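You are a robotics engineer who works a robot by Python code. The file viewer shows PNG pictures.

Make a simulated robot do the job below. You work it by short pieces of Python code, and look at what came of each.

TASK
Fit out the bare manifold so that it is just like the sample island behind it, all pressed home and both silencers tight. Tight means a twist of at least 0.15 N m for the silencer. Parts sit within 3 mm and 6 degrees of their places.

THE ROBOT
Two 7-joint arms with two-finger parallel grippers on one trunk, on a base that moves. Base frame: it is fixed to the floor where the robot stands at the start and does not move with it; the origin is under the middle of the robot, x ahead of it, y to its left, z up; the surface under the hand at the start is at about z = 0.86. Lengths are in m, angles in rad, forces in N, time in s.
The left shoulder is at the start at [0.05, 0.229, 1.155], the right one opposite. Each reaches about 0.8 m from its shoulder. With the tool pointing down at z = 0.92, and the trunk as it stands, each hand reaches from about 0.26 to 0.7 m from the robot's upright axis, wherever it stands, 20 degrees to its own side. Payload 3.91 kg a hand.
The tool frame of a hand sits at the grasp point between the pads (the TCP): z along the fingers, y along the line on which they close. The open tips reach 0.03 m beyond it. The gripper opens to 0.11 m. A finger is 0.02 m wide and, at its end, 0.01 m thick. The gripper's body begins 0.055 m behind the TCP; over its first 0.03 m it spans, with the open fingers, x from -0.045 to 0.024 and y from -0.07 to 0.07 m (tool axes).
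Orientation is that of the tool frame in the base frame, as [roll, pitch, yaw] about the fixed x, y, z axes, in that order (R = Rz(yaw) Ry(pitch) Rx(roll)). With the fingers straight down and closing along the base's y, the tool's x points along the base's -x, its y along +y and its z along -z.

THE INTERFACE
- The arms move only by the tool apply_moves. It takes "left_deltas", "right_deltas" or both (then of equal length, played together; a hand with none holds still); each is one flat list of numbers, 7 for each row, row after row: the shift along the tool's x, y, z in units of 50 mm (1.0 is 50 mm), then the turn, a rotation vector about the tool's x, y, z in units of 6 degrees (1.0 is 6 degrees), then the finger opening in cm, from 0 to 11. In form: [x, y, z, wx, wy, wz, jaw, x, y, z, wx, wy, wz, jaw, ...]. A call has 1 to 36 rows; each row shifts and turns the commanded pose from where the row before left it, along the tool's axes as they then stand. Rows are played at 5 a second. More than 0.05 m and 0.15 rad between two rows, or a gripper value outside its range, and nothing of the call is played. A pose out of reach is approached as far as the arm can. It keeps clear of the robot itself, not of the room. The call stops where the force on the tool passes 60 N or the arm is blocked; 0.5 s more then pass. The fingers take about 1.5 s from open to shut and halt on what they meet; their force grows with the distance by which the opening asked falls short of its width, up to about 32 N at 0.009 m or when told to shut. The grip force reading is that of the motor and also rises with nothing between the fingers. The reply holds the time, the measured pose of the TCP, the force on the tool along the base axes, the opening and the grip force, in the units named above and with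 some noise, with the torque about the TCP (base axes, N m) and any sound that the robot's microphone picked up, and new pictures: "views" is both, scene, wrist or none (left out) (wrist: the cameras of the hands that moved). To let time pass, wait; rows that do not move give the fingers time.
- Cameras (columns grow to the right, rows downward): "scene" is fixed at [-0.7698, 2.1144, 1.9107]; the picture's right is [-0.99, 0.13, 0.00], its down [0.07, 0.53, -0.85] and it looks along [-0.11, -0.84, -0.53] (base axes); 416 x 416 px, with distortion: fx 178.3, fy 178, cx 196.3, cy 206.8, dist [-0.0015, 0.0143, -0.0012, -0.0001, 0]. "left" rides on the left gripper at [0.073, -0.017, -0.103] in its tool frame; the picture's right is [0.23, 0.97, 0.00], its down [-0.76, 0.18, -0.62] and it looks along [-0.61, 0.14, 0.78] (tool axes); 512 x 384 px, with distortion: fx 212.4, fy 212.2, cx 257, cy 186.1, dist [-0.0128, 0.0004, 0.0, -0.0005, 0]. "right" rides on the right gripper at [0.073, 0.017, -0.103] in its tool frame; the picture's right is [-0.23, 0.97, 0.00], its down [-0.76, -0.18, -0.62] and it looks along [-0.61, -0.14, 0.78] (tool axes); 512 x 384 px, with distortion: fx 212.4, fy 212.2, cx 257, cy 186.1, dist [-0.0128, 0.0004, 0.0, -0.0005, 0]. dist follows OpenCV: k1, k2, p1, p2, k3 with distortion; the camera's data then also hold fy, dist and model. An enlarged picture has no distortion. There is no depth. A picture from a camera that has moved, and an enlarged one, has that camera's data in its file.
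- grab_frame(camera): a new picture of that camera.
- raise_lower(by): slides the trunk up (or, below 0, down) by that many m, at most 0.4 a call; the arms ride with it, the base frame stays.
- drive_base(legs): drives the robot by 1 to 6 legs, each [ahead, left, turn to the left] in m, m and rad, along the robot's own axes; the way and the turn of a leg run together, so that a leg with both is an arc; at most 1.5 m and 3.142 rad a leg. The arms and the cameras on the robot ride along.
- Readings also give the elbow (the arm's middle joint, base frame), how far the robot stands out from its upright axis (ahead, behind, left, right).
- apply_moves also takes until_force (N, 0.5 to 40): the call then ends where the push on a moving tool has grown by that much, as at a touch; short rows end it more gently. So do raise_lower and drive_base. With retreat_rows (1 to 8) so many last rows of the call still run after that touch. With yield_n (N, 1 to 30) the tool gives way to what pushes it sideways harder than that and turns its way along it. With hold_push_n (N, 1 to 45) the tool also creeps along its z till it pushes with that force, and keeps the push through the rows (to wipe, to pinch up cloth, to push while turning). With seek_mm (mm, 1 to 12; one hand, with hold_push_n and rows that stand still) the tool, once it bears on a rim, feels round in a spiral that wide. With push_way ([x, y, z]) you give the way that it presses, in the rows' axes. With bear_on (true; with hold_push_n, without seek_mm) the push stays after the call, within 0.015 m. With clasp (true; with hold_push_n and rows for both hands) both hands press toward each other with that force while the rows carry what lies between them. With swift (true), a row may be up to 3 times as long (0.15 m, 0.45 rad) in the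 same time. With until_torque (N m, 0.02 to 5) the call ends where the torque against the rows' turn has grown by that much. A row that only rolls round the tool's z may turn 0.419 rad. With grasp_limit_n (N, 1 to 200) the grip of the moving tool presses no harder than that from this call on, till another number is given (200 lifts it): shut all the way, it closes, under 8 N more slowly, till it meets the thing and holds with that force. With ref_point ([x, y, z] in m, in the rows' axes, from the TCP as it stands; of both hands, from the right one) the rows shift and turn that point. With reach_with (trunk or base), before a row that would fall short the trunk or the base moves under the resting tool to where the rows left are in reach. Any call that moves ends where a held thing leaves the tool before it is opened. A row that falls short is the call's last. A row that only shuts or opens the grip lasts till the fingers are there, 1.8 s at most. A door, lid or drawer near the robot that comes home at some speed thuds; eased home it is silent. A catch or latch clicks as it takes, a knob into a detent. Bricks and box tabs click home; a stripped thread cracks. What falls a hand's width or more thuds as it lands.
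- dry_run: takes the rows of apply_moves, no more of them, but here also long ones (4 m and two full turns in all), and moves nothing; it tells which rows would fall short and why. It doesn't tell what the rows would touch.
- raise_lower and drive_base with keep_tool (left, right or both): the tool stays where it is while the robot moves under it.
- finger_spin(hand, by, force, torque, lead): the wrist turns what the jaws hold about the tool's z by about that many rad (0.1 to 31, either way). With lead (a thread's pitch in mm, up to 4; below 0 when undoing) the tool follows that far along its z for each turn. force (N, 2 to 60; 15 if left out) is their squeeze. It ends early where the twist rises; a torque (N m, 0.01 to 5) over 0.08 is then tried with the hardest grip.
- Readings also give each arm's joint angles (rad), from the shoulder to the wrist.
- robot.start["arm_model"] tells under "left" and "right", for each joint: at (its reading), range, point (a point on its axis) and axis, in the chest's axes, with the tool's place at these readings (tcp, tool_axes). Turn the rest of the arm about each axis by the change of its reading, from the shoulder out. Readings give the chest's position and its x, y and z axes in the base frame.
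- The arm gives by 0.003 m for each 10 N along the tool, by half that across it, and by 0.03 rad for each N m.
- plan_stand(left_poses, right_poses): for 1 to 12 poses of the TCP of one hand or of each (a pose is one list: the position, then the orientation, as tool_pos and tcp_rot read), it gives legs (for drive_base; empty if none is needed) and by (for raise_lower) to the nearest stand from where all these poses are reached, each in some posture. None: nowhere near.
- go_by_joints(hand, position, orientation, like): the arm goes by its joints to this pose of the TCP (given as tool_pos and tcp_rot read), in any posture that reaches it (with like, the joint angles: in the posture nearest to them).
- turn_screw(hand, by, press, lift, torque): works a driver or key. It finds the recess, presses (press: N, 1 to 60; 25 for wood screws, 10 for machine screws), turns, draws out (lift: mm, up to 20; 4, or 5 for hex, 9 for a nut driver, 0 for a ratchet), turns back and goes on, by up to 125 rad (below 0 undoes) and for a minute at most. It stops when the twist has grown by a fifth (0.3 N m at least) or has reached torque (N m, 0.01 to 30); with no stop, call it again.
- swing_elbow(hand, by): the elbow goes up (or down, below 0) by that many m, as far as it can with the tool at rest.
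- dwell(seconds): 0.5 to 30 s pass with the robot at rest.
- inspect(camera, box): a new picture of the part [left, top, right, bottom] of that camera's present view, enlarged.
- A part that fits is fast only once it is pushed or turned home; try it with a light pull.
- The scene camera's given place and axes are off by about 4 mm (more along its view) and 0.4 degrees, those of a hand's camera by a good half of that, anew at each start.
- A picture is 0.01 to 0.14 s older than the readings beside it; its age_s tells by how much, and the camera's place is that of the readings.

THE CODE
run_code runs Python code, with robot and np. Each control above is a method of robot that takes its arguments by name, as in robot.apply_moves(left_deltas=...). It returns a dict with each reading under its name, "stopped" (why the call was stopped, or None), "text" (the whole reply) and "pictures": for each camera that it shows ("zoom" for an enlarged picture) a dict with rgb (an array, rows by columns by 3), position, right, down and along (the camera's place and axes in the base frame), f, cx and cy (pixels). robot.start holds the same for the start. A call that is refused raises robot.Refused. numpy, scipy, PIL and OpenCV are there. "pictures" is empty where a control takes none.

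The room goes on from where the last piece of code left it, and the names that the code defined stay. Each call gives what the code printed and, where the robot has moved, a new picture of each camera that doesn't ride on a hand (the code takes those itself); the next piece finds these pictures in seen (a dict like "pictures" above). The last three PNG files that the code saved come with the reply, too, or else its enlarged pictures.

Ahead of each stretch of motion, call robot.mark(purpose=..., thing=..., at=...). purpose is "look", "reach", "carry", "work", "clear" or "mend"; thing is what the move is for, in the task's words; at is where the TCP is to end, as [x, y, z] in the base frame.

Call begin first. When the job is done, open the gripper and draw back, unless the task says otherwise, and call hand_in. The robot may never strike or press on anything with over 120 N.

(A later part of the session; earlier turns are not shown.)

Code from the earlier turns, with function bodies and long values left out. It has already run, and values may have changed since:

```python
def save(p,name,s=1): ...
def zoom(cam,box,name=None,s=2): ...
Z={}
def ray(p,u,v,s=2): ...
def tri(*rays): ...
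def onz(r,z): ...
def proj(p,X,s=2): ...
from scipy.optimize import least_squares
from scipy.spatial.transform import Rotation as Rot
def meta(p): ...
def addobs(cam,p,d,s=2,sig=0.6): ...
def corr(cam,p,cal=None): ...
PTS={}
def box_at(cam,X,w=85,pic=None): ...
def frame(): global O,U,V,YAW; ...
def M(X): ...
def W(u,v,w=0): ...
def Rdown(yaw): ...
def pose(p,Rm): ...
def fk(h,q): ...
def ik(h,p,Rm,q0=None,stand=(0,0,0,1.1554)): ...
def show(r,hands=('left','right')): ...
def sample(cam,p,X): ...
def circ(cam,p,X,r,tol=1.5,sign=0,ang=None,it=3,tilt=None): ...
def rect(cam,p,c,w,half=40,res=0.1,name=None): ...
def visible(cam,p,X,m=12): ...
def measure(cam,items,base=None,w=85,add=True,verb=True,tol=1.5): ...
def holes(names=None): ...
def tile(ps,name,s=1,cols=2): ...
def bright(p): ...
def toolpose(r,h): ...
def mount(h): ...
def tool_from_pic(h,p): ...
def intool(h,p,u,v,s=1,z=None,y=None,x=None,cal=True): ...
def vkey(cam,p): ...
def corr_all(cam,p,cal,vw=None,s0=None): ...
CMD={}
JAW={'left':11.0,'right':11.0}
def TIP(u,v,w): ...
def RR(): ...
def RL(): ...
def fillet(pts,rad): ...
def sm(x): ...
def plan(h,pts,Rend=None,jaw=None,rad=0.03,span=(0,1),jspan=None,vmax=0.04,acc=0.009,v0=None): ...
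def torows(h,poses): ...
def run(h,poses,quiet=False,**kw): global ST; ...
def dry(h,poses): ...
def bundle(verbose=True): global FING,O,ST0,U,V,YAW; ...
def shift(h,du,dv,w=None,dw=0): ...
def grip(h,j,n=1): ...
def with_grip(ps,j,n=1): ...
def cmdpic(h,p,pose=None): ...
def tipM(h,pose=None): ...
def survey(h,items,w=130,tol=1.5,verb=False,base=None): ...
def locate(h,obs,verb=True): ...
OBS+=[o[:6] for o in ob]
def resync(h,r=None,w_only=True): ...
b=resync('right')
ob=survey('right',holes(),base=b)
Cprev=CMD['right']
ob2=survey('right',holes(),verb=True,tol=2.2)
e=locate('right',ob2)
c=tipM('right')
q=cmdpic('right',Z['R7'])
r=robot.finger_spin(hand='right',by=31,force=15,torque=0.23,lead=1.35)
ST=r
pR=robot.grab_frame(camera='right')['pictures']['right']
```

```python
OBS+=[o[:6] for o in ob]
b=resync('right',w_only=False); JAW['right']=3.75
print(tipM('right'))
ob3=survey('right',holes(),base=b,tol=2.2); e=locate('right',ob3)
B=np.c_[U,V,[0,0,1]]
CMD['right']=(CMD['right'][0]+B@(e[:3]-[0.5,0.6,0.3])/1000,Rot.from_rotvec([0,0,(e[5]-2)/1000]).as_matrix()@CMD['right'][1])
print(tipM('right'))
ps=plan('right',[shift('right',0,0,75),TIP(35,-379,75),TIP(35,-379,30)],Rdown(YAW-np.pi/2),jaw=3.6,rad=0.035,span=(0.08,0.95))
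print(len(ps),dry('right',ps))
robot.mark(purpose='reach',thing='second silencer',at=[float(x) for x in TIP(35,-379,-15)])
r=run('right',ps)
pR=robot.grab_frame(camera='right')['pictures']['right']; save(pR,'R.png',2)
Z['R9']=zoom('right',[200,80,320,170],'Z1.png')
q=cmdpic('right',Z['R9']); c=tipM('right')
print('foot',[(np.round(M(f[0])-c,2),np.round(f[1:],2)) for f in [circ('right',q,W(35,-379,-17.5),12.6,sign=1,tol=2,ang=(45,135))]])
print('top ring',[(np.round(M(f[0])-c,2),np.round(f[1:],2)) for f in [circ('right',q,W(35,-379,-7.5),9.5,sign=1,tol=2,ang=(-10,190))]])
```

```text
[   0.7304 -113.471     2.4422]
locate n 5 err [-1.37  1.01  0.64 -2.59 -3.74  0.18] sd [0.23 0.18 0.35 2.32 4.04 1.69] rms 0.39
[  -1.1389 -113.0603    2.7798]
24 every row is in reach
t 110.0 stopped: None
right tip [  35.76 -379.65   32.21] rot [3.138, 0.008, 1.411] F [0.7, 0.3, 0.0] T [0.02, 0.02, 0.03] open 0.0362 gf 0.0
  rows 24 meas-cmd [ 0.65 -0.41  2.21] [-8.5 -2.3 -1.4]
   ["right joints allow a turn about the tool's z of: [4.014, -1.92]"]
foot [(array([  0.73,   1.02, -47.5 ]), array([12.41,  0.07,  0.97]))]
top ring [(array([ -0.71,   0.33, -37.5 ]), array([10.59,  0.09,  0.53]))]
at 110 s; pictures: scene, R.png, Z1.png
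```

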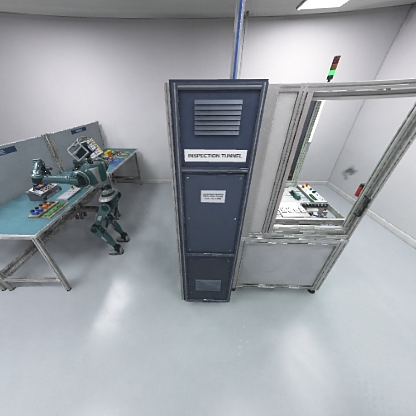

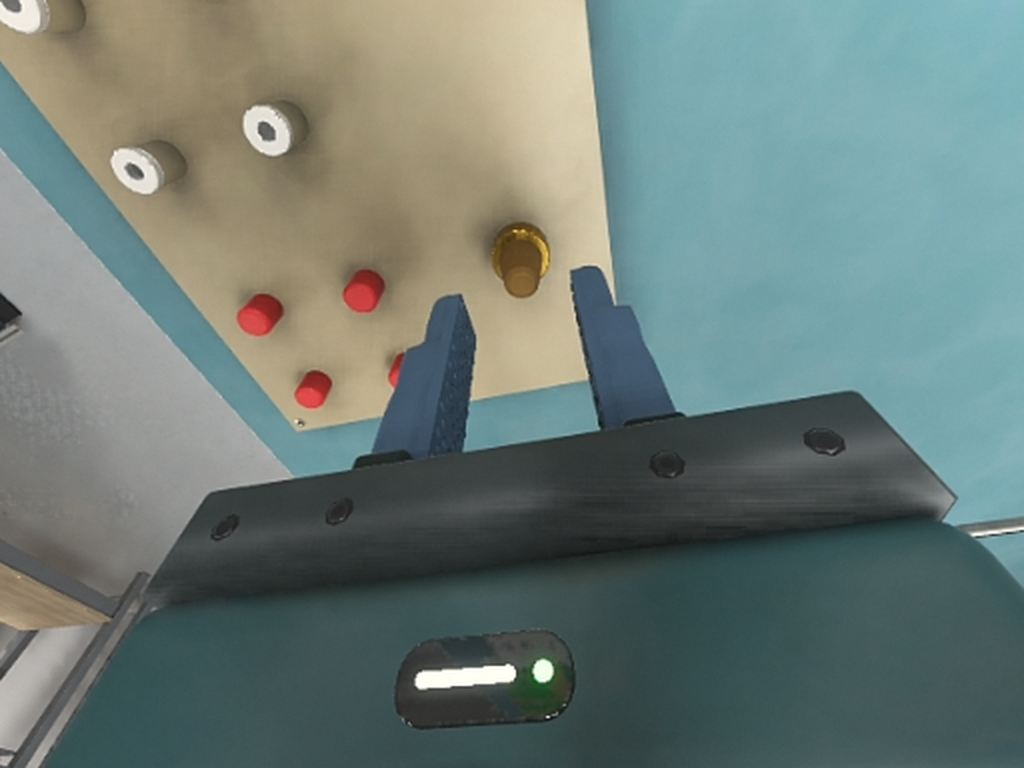

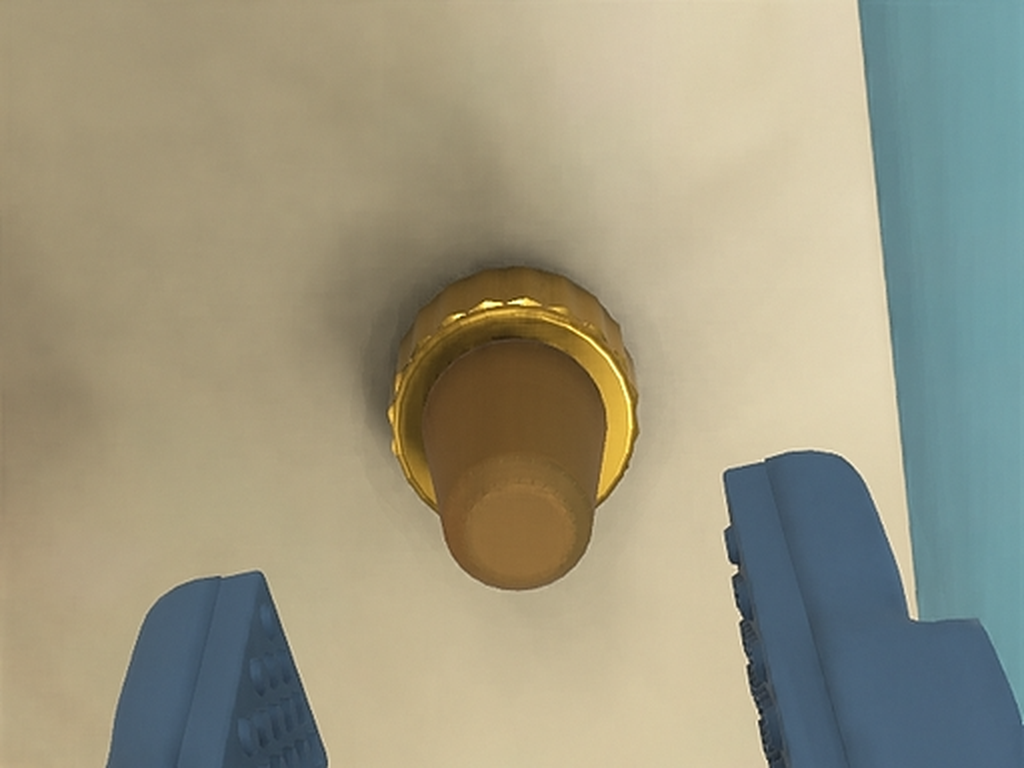

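```python
print('cam-based',M(tool_from_pic('right',pR)[0])-[0,0,30],Rot.from_matrix(tool_from_pic('right',pR)[1]@CMD['right'][1].T).as_rotvec())
it={n:(PTS[n],2.93,0) for n in ['w0r','w1r','w2r','w0f','w1f','w2f']}
ob4=survey('right',it,base=pR,tol=1.6,verb=True,w=100)
Z['R9b']=zoom('right',[100,120,230,218],'Z1.png')
q=cmdpic('right',Z['R9'])
print('top',M(onz(ray(corr('right',q),516,531),O[2]+.015))-c)
rect('right',q,(35,-379),-7.5,half=20,res=0.05,name='Z2.png');
```

```text
cam-based [  36.0635 -379.6365   32.2032] [-0.0072 -0.0004 -0.0033]
w2r [ 1.08 -0.68] r2.93 rms0.02 in1.00 
w2f [ 1.1  -0.23] r1.80 rms0.11 in0.50 BAD
top [  0.4417   0.5074 -15.    ]
at 110 s; pictures: Z1.png, Z2.png
```

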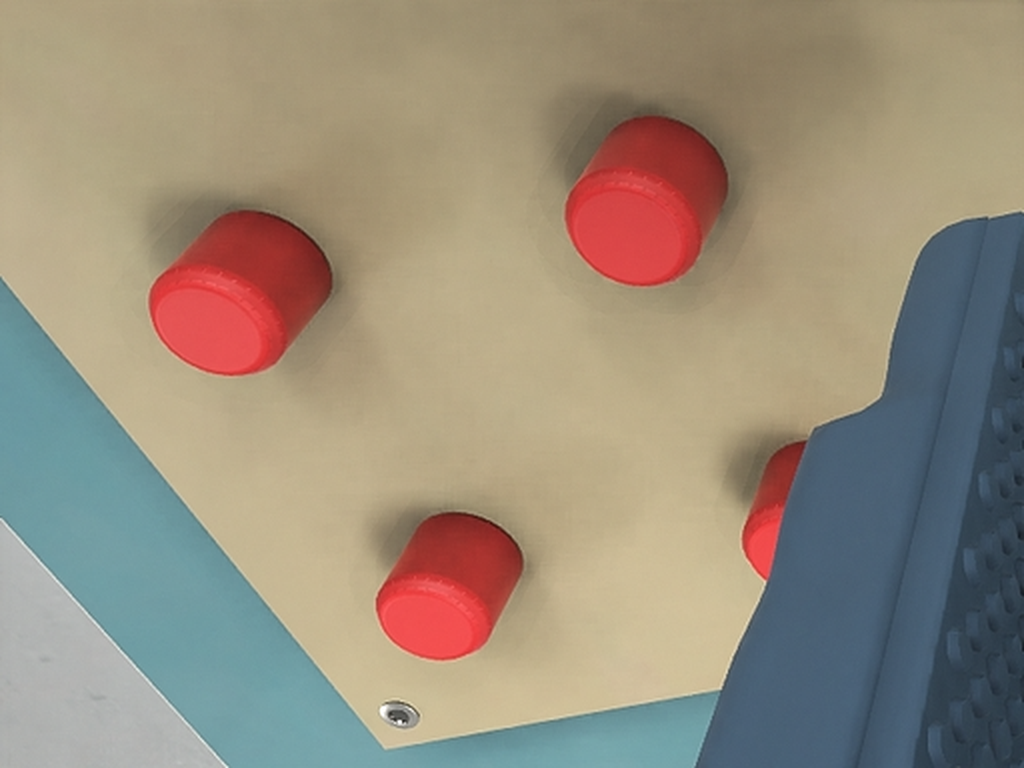

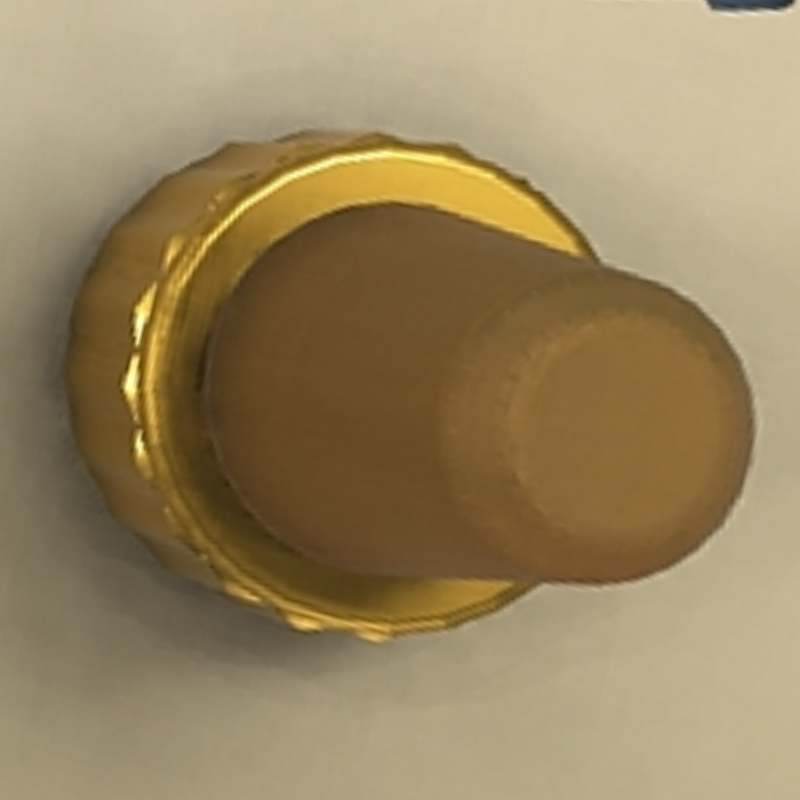

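```python
CMD['right']=(CMD['right'][0]+[0,0,.0015],CMD['right'][1])
ps=plan('right',[shift('right',0.6,0.1,-15)],vmax=0.02)
r=run('right',with_grip(ps,0.0))
pR=robot.grab_frame(camera='right')['pictures']['right']; print(M(tool_from_pic('right',pR)[0])-[0,0,30])
Z['R10']=zoom('right',[200,100,320,190],'Z1.png')
# left hand: better estimate of its commanded pose, then plan
pL=robot.grab_frame(camera='left')['pictures']['left']
print('left',tipM('left'),M(tool_from_pic('left',pL)[0])-[0,0,30],M(ST['left_tool_pos'])-[0,0,30],ST['left_tcp_rot'])
ps=plan('left',[TIP(-84.7,434,120),TIP(-84.7,434,30)],RL(),jaw=6.8,rad=0.09,span=(0,0.9))
print(len(ps),dry('left',ps))
```

```text
t 112.0 stopped: None
right tip [  35.77 -379.04  -13.89] rot [3.138, 0.008, 1.411] F [-1.7, 0.5, 0.4] T [0.02, 0.04, 0.01] open 0.0235 gf 32.2
  rows 6 meas-cmd [0.06 0.1  1.11] [-8.5 -2.3 -1.4]
   ["right joints allow a turn about the tool's z of: [4.014, -1.92]"]
[  36.1172 -378.6559  -13.3437]
left [ 31.6961 140.7045 203.8517] [ 32.1879 141.3015 204.6301] [ 31.4596 140.7402 203.61  ] [-3.141, 0.001, 2.985]
20 every row is in reach
at 112 s; pictures: scene, Z1.png
```

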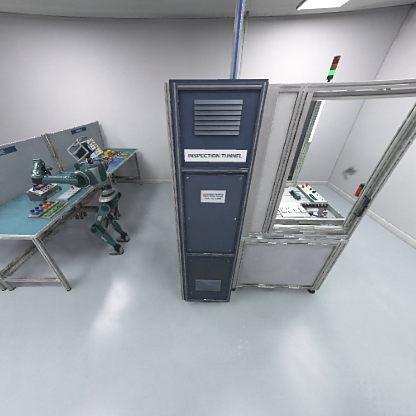

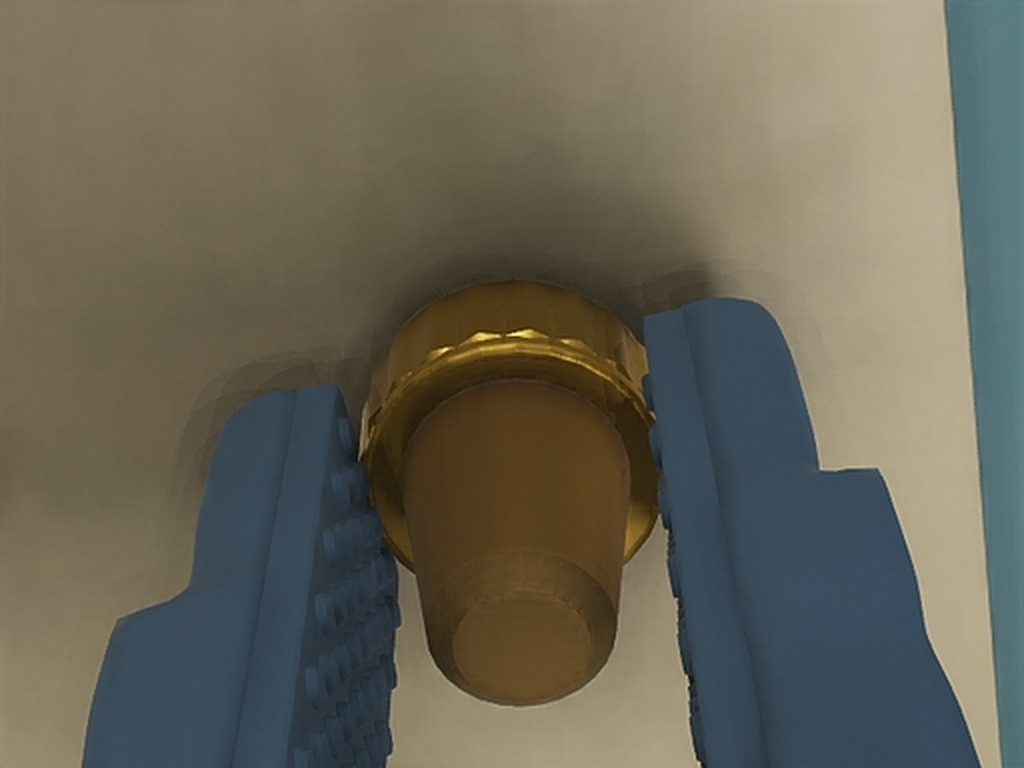

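```python
q=cmdpic('right',Z['R10']); c=tipM('right')
for w in (-17.5,-18.5,-19.5):
    f=circ('right',q,W(c[0],c[1],w),12.6,sign=1,tol=1.5,ang=(45,135)); print('foot',np.round(M(f[0])-c,2),np.round(f[1:],2))
robot.mark(purpose='reach',thing='gasket',at=[float(x) for x in TIP(-84.7,434,-10)])
r=run('left',ps)
CMD['right']=(CMD['right'][0]+[0,0,.001],CMD['right'][1])
ps=plan('right',[shift('right',0,0,62),TIP(-5,-130,62),TIP(0,113,62),TIP(0,113,27)],RR(),rad=0.035,span=(0.08,0.85),v0=(0.018,0.012))
print(len(ps),dry('right',ps)); print(np.round([M(p[0])-[0,0,30] for p in ps],0).tolist())
```

```text
foot [ 0.14  1.48 -2.5 ] [12.6   0.09  0.77]
foot [ 0.01  0.81 -3.5 ] [12.83  0.09  0.77]
foot [-0.1   0.32 -4.5 ] [12.88  0.09  0.77]
t 116.3 stopped: None
left tip [-83.68 433.2   30.91] rot [3.14, -0.005, -1.727] F [0.4, -0.6, 0.9] T [-0.04, 0.0, -0.03] open 0.0676 gf 0.0
  rows 20 meas-cmd [ 1.07 -0.65  0.91] [-4.7  2.4  2.2]
   ["left joints allow a turn about the tool's z of: [1.745, -4.189]"]
25 every row is in reach
[[36.0, -379.0, -8.0], [36.0, -379.0, 3.0], [36.0, -379.0, 19.0], [35.0, -377.0, 40.0], [34.0, -369.0, 55.0], [31.0, -352.0, 62.0], [27.0, -326.0, 62.0], [21.0, -292.0, 62.0], [16.0, -261.0, 62.0], [12.0, -233.0, 62.0], [8.0, -207.0, 62.0], [4.0, -183.0, 62.0], [-0.0, -158.0, 62.0], [-3.0, -133.0, 62.0], [-4.0, -106.0, 62.0], [-4.0, -77.0, 62.0], [-3.0, -43.0, 62.0], [-2.0, -4.0, 62.0], [-2.0, 32.0, 62.0], [-1.0, 62.0, 62.0], [-1.0, 86.0, 61.0], [-0.0, 103.0, 55.0], [-0.0, 111.0, 42.0], [-0.0, 113.0, 31.0], [-0.0, 113.0, 27.0]]
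at 116 s; pictures: scene
```

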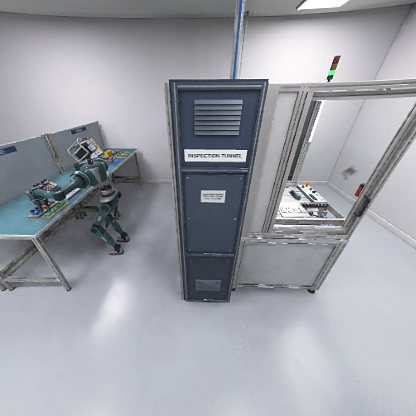

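```python
ps=plan('right',[shift('right',0,0,62),TIP(0,113,62),TIP(0,113,27)],RR(),rad=0.035,span=(0.06,0.9),v0=(0.018,0.012))
robot.mark(purpose='carry',thing='second silencer',at=[float(x) for x in TIP(0,113,9)])
r=run('right',ps)
pR=robot.grab_frame(camera='right')['pictures']['right']; save(pR,'R.png',2)
Z['R11']=zoom('right',[190,70,330,175],'Z1.png')
ob=survey('right',holes(),base=pR); e=locate('right',ob)
print(M(tool_from_pic('right',pR)[0])-[0,0,30])
c=tipM('right'); q=cmdpic('right',Z['R11'])
for dw in (-2.5,-3.5,-4.5):
    f=circ('right',q,W(c[0],c[1],c[2]+dw),12.6,sign=1,tol=1.5,ang=(135,225)); print('collar foot',np.round(M(f[0])-c,2),f[1:])
Z['S11']=zoom('scene',[48,184,72,208],'Z2.png')
```

```text
t 121.4 stopped: None
right tip [  1.65 111.59  22.81] rot [-3.133, 0.007, 2.979] F [-0.9, 0.0, 0.4] T [-0.02, -0.02, -0.03] open 0.0235 gf 31.9
  rows 24 meas-cmd [ 1.44 -1.16 -4.19] [-9.6 -5.5 -4.2]
   ["right joints allow a turn about the tool's z of: [4.887, -1.222]"]
locate n 18 err [  1.5   -0.73  -4.36 -12.53  -3.41  -4.3 ] sd [0.06 0.06 0.17 0.9  1.27 0.38] rms 0.77
[  2.0857 113.2952  21.4437]
collar foot [-1.34  0.1  -2.5 ] (np.float64(12.684161252504037), 0.05473515634120458, np.float64(0.9833333333333333))
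collar foot [-0.87 -0.   -3.5 ] (np.float64(12.712115887476212), 0.05488643978575774, np.float64(0.9833333333333333))
collar foot [-0.33 -0.11 -4.5 ] (np.float64(12.811084815091721), 0.05619742215395341, np.float64(0.9833333333333333))
at 121 s; pictures: scene, R.png, Z1.png, Z2.png
```

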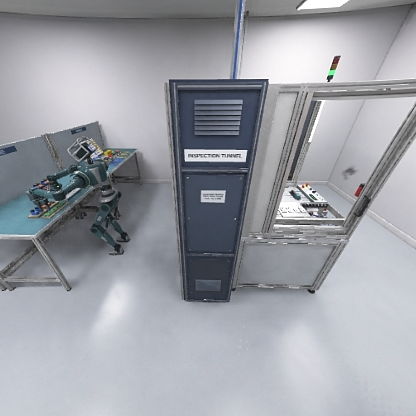

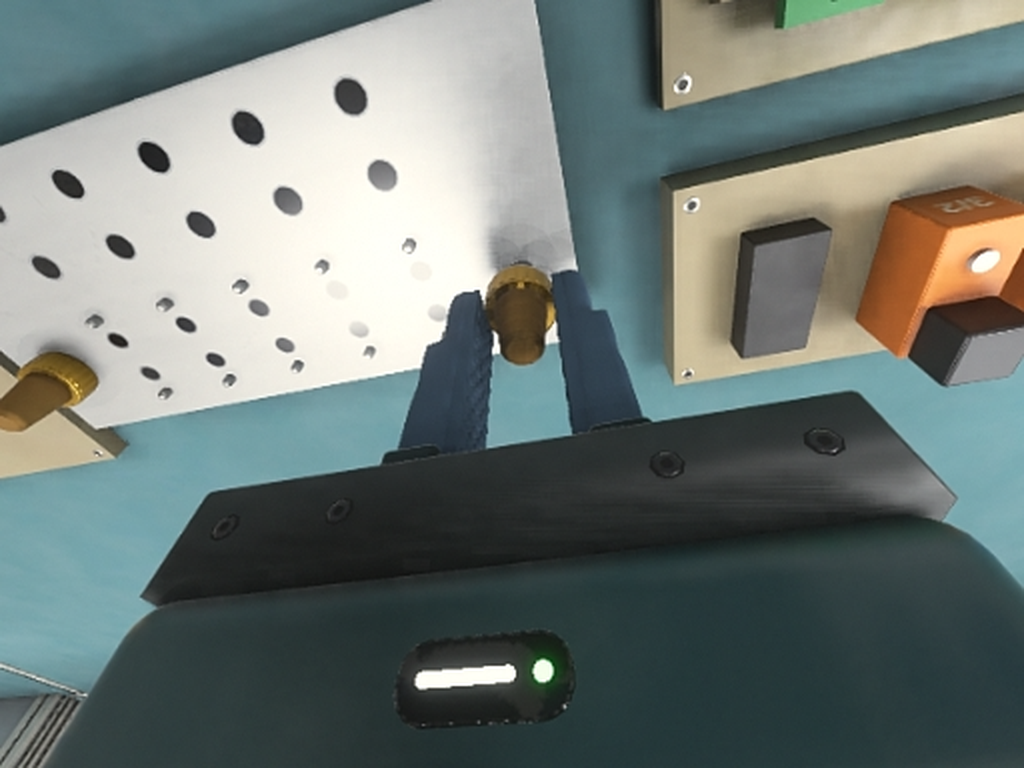

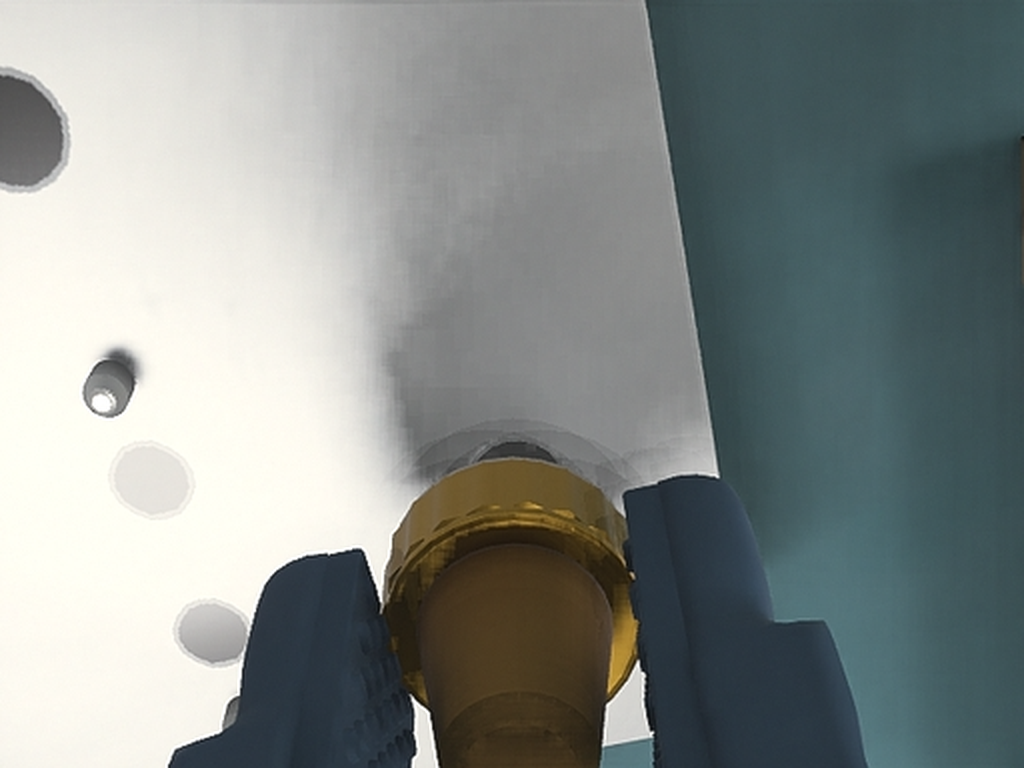

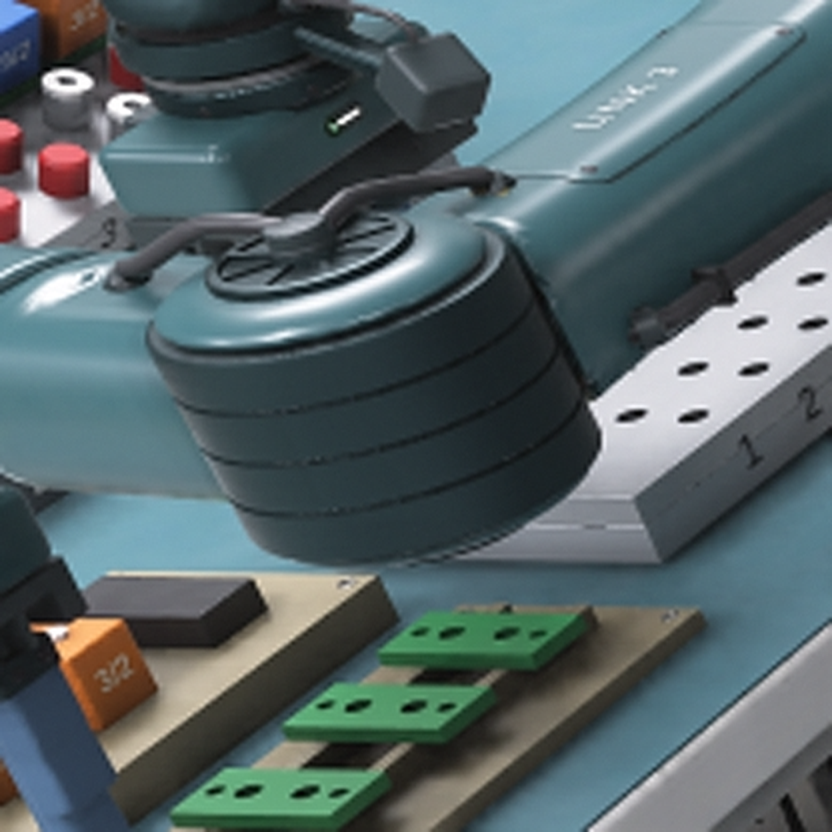

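```python
def fix(h,dp,dr=(0,0,0)):
    """set my record of the commanded pose to the estimate: tip shifted by dp (mm), turned by dr (mrad), manifold axes"""
    B=np.c_[U,V,[0,0,1]]; P,Rt=CMD[h]; T=P+Rt[:,2]*.03+B@np.array(dp)/1000
    R2=Rot.from_rotvec(B@np.array(dr)/1000).as_matrix()@Rt; CMD[h]=(T-R2[:,2]*.03,R2)
fix('right',e[:3],(-10,-4.5,-4))
print(tipM('right'))
ps=plan('right',[TIP(0.2,113,18),TIP(0.2,113,4)],RR(),rad=0.003,vmax=0.003,span=(0,0.3))
r=run('right',ps,until_force=5)
b=resync('right'); print(tipM('right'))
ob=survey('right',holes(),base=b); e=locate('right',ob)
Z['R12']=zoom('right',[190,70,330,175],'Z1.png')
```

```text
[  1.5024 112.2656  22.6401]
t 123.1 stopped: stopped in row 6 (right hand): the force on the tool changed by as much as was asked; the commanded pose now lies on the row's line, as far along as the tool got
right tip [  0.81 112.93  10.91] rot [-3.14, -0.005, 2.987] F [-1.2, -2.9, 0.9] T [-0.04, 0.05, -0.02] open 0.0235 gf 31.9
  rows 7 meas-cmd [ 0.76 -0.02  6.91] [-0.8  5.2  3.8]
   ["right joints allow a turn about the tool's z of: [4.887, -1.222]", "stopped in row 6 (right hand): the force on the tool changed by as much as was asked; the commanded pose now lies on the row's line, as far along as the tool got"]
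[  0.2    113.      10.6926]
locate n 12 err [ 0.41 -0.25  0.35 -5.62  5.58  4.18] sd [0.06 0.07 0.23 1.42 1.34 0.52] rms 0.48
at 123 s; pictures: scene, Z1.png
```

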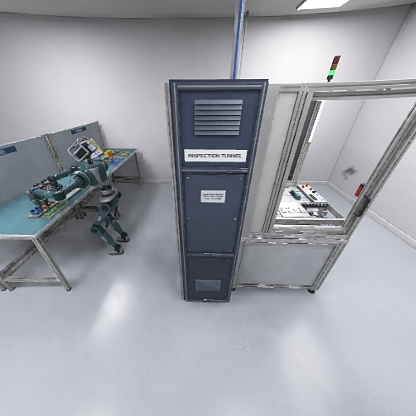

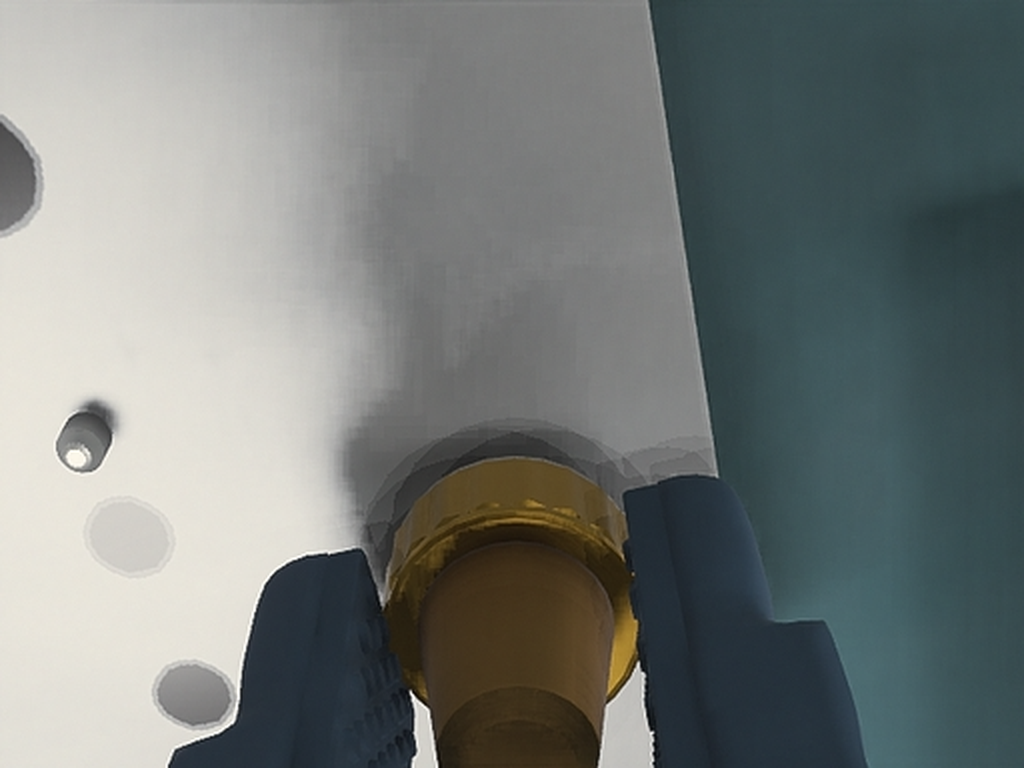

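```python
robot.mark(purpose='work',thing='second silencer',at=[float(x) for x in TIP(0,113,3)])
r=robot.finger_spin(hand='right',by=31,force=15,torque=0.23,lead=1.9); ST=r
show(r,['right']); print(r['text'].split('chest axes')[1]); print(r['right_joint angles'])
pR=robot.grab_frame(camera='right')['pictures']['right']; save(pR,'R.png',2)
Z['R13']=zoom('right',[190,70,330,175],'Z1.png')
pL=robot.grab_frame(camera='left')['pictures']['left']; save(pL,'L.png',2)
```

```text
t 191.0 stopped: None
right tip [  1.69 111.61   3.81] rot [-3.138, -0.009, -1.568] F [0.4, -0.5, -0.2] T [-0.02, 0.0, -0.01] open 0.0379 gf 0.0
: [[0.9879, -0.155, 0.0], [0.155, 0.9879, 0.0], [0.0, 0.0, 1.0]]
fingers rolled: 23.387
strokes: 8
[1.496, -0.148, -1.606, 1.265, -1.641, 1.532, 2.827]
at 191 s; pictures: scene, R.png, Z1.png, L.png
```

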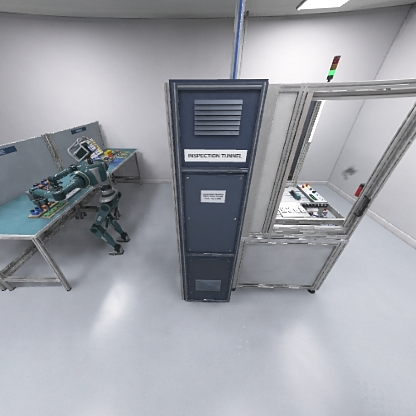

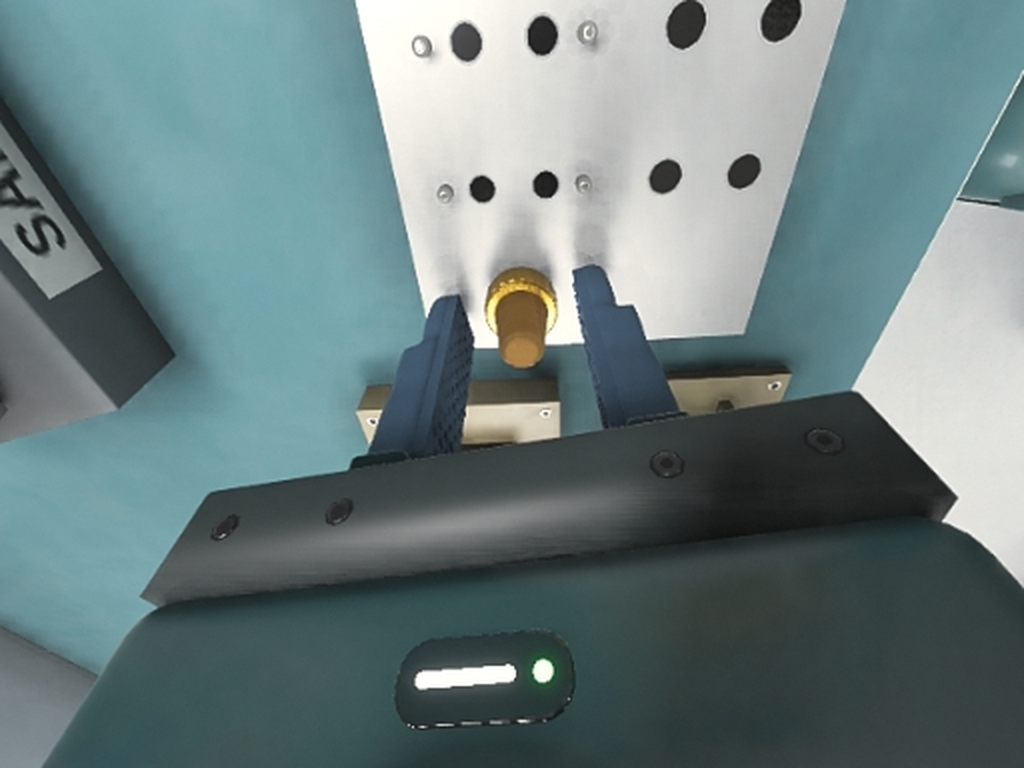

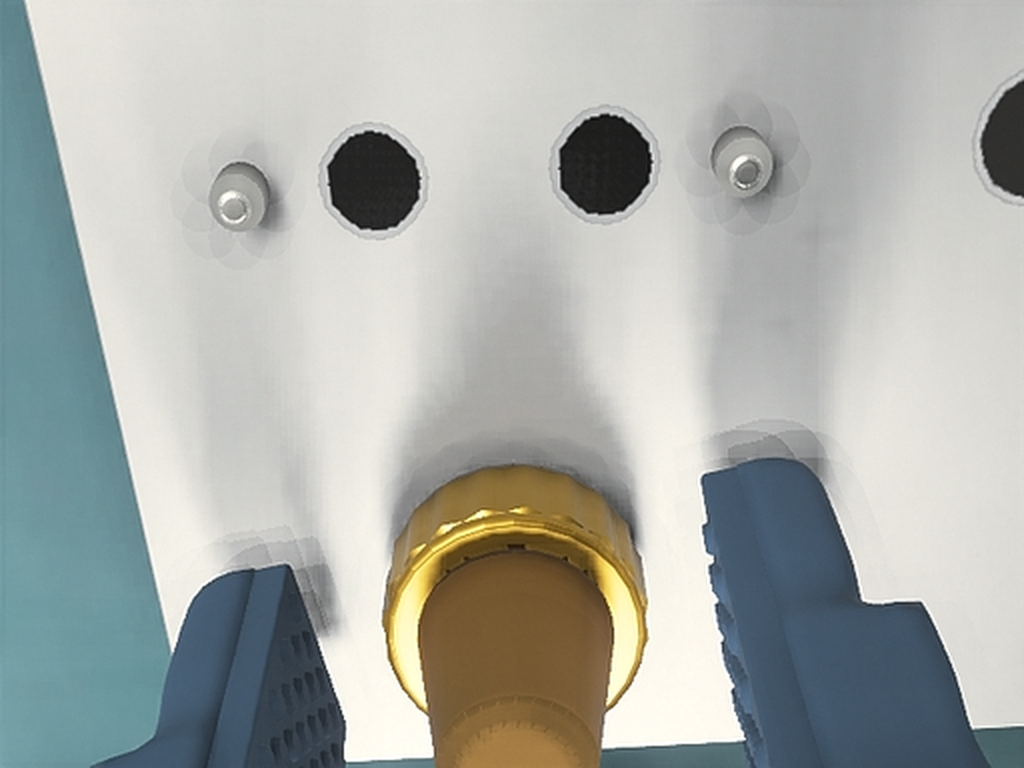

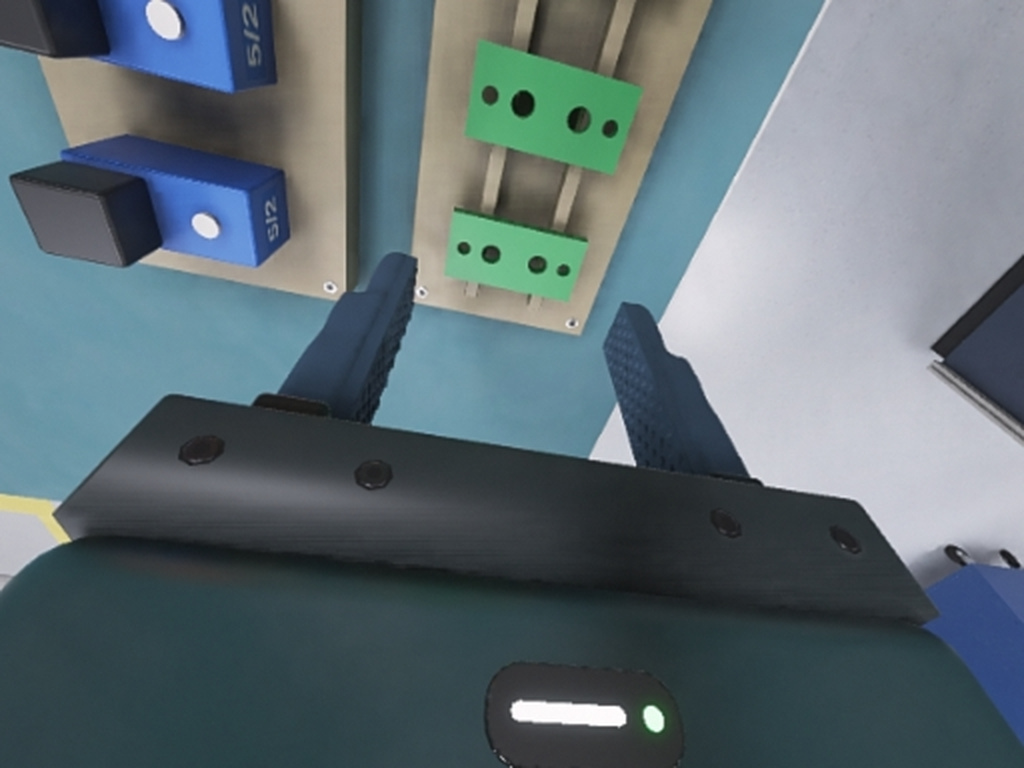

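```python
r=robot.finger_spin(hand='right',by=6,force=15,torque=0.23,lead=1.5); ST=r
show(r,['right']); print(r['text'].split('chest axes')[1]); print(r['right_joint angles'])
pR=robot.grab_frame(camera='right')['pictures']['right']; save(pR,'R.png',2)
Z['R14']=zoom('right',[190,70,330,175],'Z1.png')
```

```text
t 214.4 stopped: the twist at the wrist rose to the torque asked for
right tip [  1.49 113.45   4.21] rot [3.135, -0.009, -0.628] F [-0.4, 0.8, 0.0] T [0.01, 0.02, 0.0] open 0.0374 gf 0.1
: [[0.9879, -0.155, 0.0], [0.155, 0.9879, 0.0], [0.0, 0.0, 1.0]]
fingers rolled: 2.286
strokes: 3
stopped: the twist at the wrist rose to the torque asked for
[1.52, -0.154, -1.639, 1.26, -1.604, 1.506, 1.89]
at 214 s; pictures: scene, R.png, Z1.png
```

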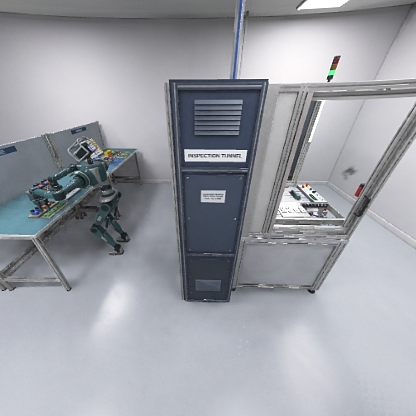

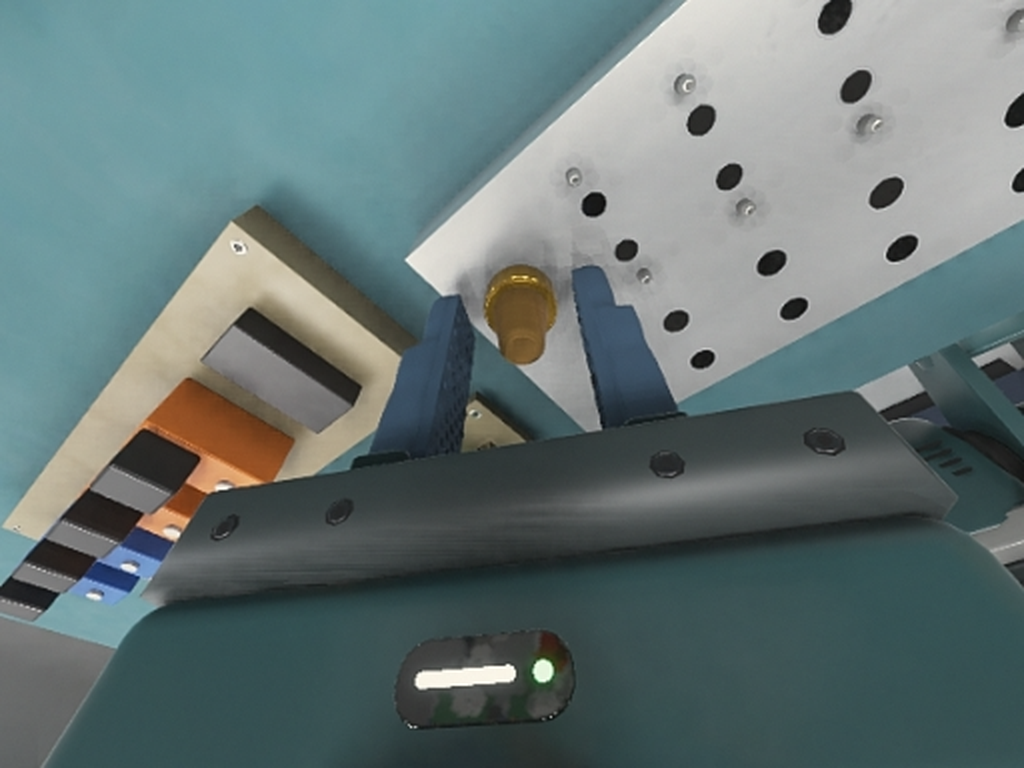

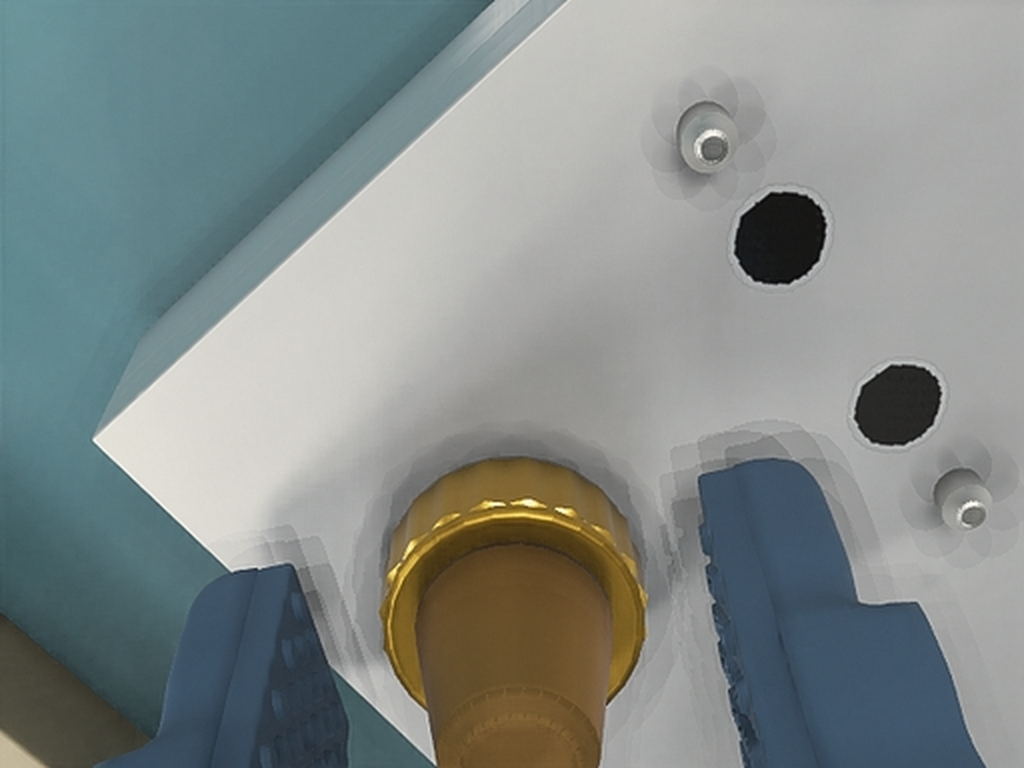

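```python
b=resync('right',w_only=False); JAW['right']=3.75
print(tipM('right'))
ob=survey('right',holes(),base=b,tol=2.2); e=locate('right',ob)
print(Rot.from_matrix(tool_from_pic('right',b)[1]@CMD['right'][1].T).as_rotvec(),Rot.from_matrix(toolpose(ST,'right')[1]@CMD['right'][1].T).as_rotvec())
fix('right',e[:3],e[3:]+[2.5,0,0])
def plan(h,pts,Rend=None,jaw=None,rad=0.03,span=(0,1),jspan=None,vmax=0.04,acc=0.009,v0=None,turn=0):
    P0,R0=CMD[h]; Rend=R0 if Rend is None else Rend; j0=JAW[h]; jaw=j0 if jaw is None else jaw
    X,s=fillet([P0]+list(pts),rad); f=s/s[-1]
    Rmid=Rot.from_rotvec([0,0,turn]).as_matrix()@R0
    rv=Rot.from_matrix(Rmid.T@Rend).as_rotvec(); fr=sm((f-span[0])/(span[1]-span[0]))
    js=span if jspan is None else jspan; fj=np.clip((f-js[0])/(js[1]-js[0]),0,1)
    ds=s[1]-s[0]; dang=np.gradient(fr)*(np.linalg.norm(rv)+abs(turn))
    v=np.minimum(vmax,0.14*ds/np.maximum(dang,1e-9))
    T=np.gradient(X,axis=0)/ds; kap=np.linalg.norm(np.gradient(T,axis=0),axis=1)/ds
    v=np.minimum(v,np.sqrt(1.3*acc/np.maximum(kap,1e-6)))
    if v0 is not None: v=np.where(s<v0[0],np.minimum(v,v0[1]),v)
    v[0]=v[-1]=0.0015
    for i in range(1,len(v)): v[i]=min(v[i],np.sqrt(v[i-1]**2+2*acc*ds))
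    for i in range(len(v)-2,-1,-1): v[i]=min(v[i],np.sqrt(v[i+1]**2+2*acc*0.7*ds))
    t=np.r_[0,np.cumsum(ds/((v[1:]+v[:-1])/2))]; N=max(1,int(np.ceil(t[-1])))
    k=np.interp(np.linspace(0,t[-1],N+1)[1:],t,np.arange(len(t))); I=np.arange(len(t))
    return [(np.array([np.interp(a,I,X[:,c]) for c in range(3)]),Rot.from_rotvec([0,0,turn*np.interp(a,I,fr)]).as_matrix()@R0@Rot.from_rotvec(rv*np.interp(a,I,fr)).as_matrix(),j0+(jaw-j0)*np.interp(a,I,fj)) for a in k]
ps=plan('right',[shift('right',0,0,75),TIP(-39.6,-380,75),TIP(-39.6,-380,22)],RR(),jaw=2.6,rad=0.035,span=(0.04,0.97),jspan=(0.3,0.8),turn=3.61)
print(len(ps),dry('right',ps))
robot.mark(purpose='reach',thing='red plug',at=[float(x) for x in TIP(-39.6,-380,-14)])
r=run('right',ps)
pR=robot.grab_frame(camera='right')['pictures']['right']; save(pR,'R.png',2)
```

```text
[  1.3088 113.6749   3.8781]
locate n 7 err [-2.16 -0.19  0.84 -6.99 -7.28  0.24] sd [0.09 0.04 0.28 2.49 2.41 0.83] rms 0.62
[-0.0104 -0.0016 -0.0003] [-0.0106 -0.0034  0.0004]
35 every row is in reach
t 221.8 stopped: None
right tip [ -39.06 -382.13   22.71] rot [-3.131, -0.002, 2.981] F [0.3, -0.4, -0.2] T [0.01, -0.01, 0.07] open 0.0263 gf 0.2
  rows 35 meas-cmd [ 0.6  -1.81  0.71] [-10.1   3.7  -2.2]
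   ["right joints allow a turn about the tool's z of: [5.411, -0.524]"]
at 222 s; pictures: scene, R.png
```

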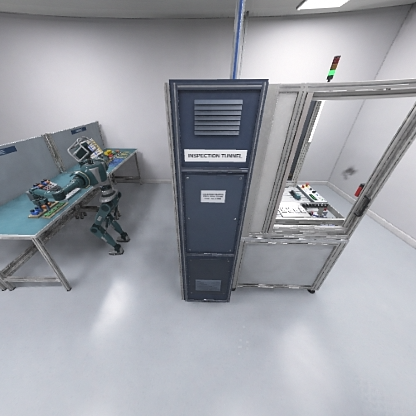

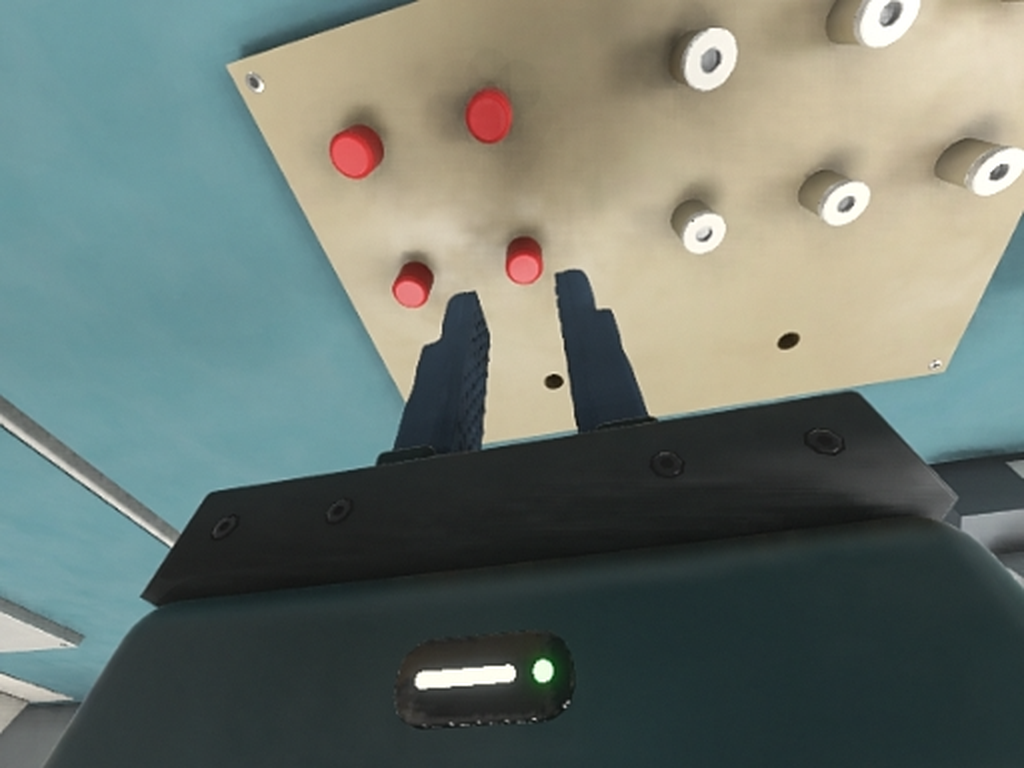

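```python
GH=[('p',-21.5,2.85),('a',-10,4.1),('b',10,4.1),('q',21.5,2.85)]
def gitems(tag,u,v,w,yaw=0):
    return {tag+n:(W(u+d*np.cos(yaw),v+d*np.sin(yaw),w),r,1) for n,d,r in GH}
def fitgasket(h,obs,u,v,w,wsd=3.0):
    """place of a gasket's top centre, in the frame in which the hand stands at its commanded pose"""
    D={n:d for n,d,r in GH}
    def res(x):
        r=[]
        for _,p,n,a,b,_s,X in obs:
            d=D[n[-1]]; Xc=W(x[0]+d*np.cos(x[3]/1000),x[1]+d*np.sin(x[3]/1000),x[2]+d*x[4]/1000)
            r+=list((proj(corr(h,p),Xc,1)-[a,b])/p['f']/3e-4)
        return np.r_[r,(x[2]-w)/wsd,x[4]/10]
    s=least_squares(res,[u,v,w,0,0]); sd=np.sqrt(np.diag(np.linalg.inv(s.jac.T@s.jac)))
    print('gasket',len(obs),np.round(s.x,2),'sd',np.round(sd,2),'rms %.2f'%np.sqrt(np.mean(s.fun**2)))
    return s.x
pL=robot.grab_frame(camera='left')['pictures']['left']
print(tipM('left'),M(tool_from_pic('left',pL)[0])-[0,0,30],M(ST['left_tool_pos'])-[0,0,30],Rot.from_matrix(tool_from_pic('left',pL)[1]@CMD['left'][1].T).as_rotvec())
o4=survey('left',gitems('g4',-84.7,434.1,-5.6),base=pL,w=100,verb=True,tol=1.6)
o3=survey('left',gitems('g3',-84.7,379.4,-5.6),base=pL,w=130,verb=True,tol=1.6)
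g=fitgasket('left',o4,-84.7,434.1,-5.6); g3=fitgasket('left',o3,-84.7,379.4,-5.6)
e=locate('left',o4+o3)
Z['L3']=zoom('left',[170,90,340,218],'Z1.png')
```

```text
[-84.7 434.   30. ] [-85.0765 433.7156  30.9632] [-84.7989 433.6697  29.61  ] [-0.0048  0.0025  0.004 ]
g4p [ 1.12 -0.54] r2.82 rms0.02 in1.00 
g4a [ 0.98 -0.58] r4.10 rms0.02 in1.00 
g4b [ 0.76 -0.62] r4.09 rms0.02 in1.00 
g4q [ 0.65 -0.66] r2.82 rms0.02 in1.00 
g3p [ 0.99 -0.26] r2.82 rms0.03 in0.96 
g3a [ 0.84 -0.29] r4.09 rms0.03 in1.00 
g3b [ 0.59 -0.35] r4.08 rms0.05 in0.99 
g3q [ 0.45 -0.4 ] r2.82 rms0.03 in0.97 
gasket 4 [-84.01 434.27  -7.42  -3.07   1.2 ] sd [0.04 0.13 0.31 4.26 9.28] rms 0.22
gasket 4 [-84.2  379.28  -7.69  -3.5    0.64] sd [0.03 0.03 0.27 1.41 8.97] rms 0.25
locate n 8 err [-0.65  0.51  1.15 -9.92  2.56  3.59] sd [0.17 0.21 0.17 6.17 4.63 1.21] rms 0.65
at 222 s; pictures: Z1.png
```

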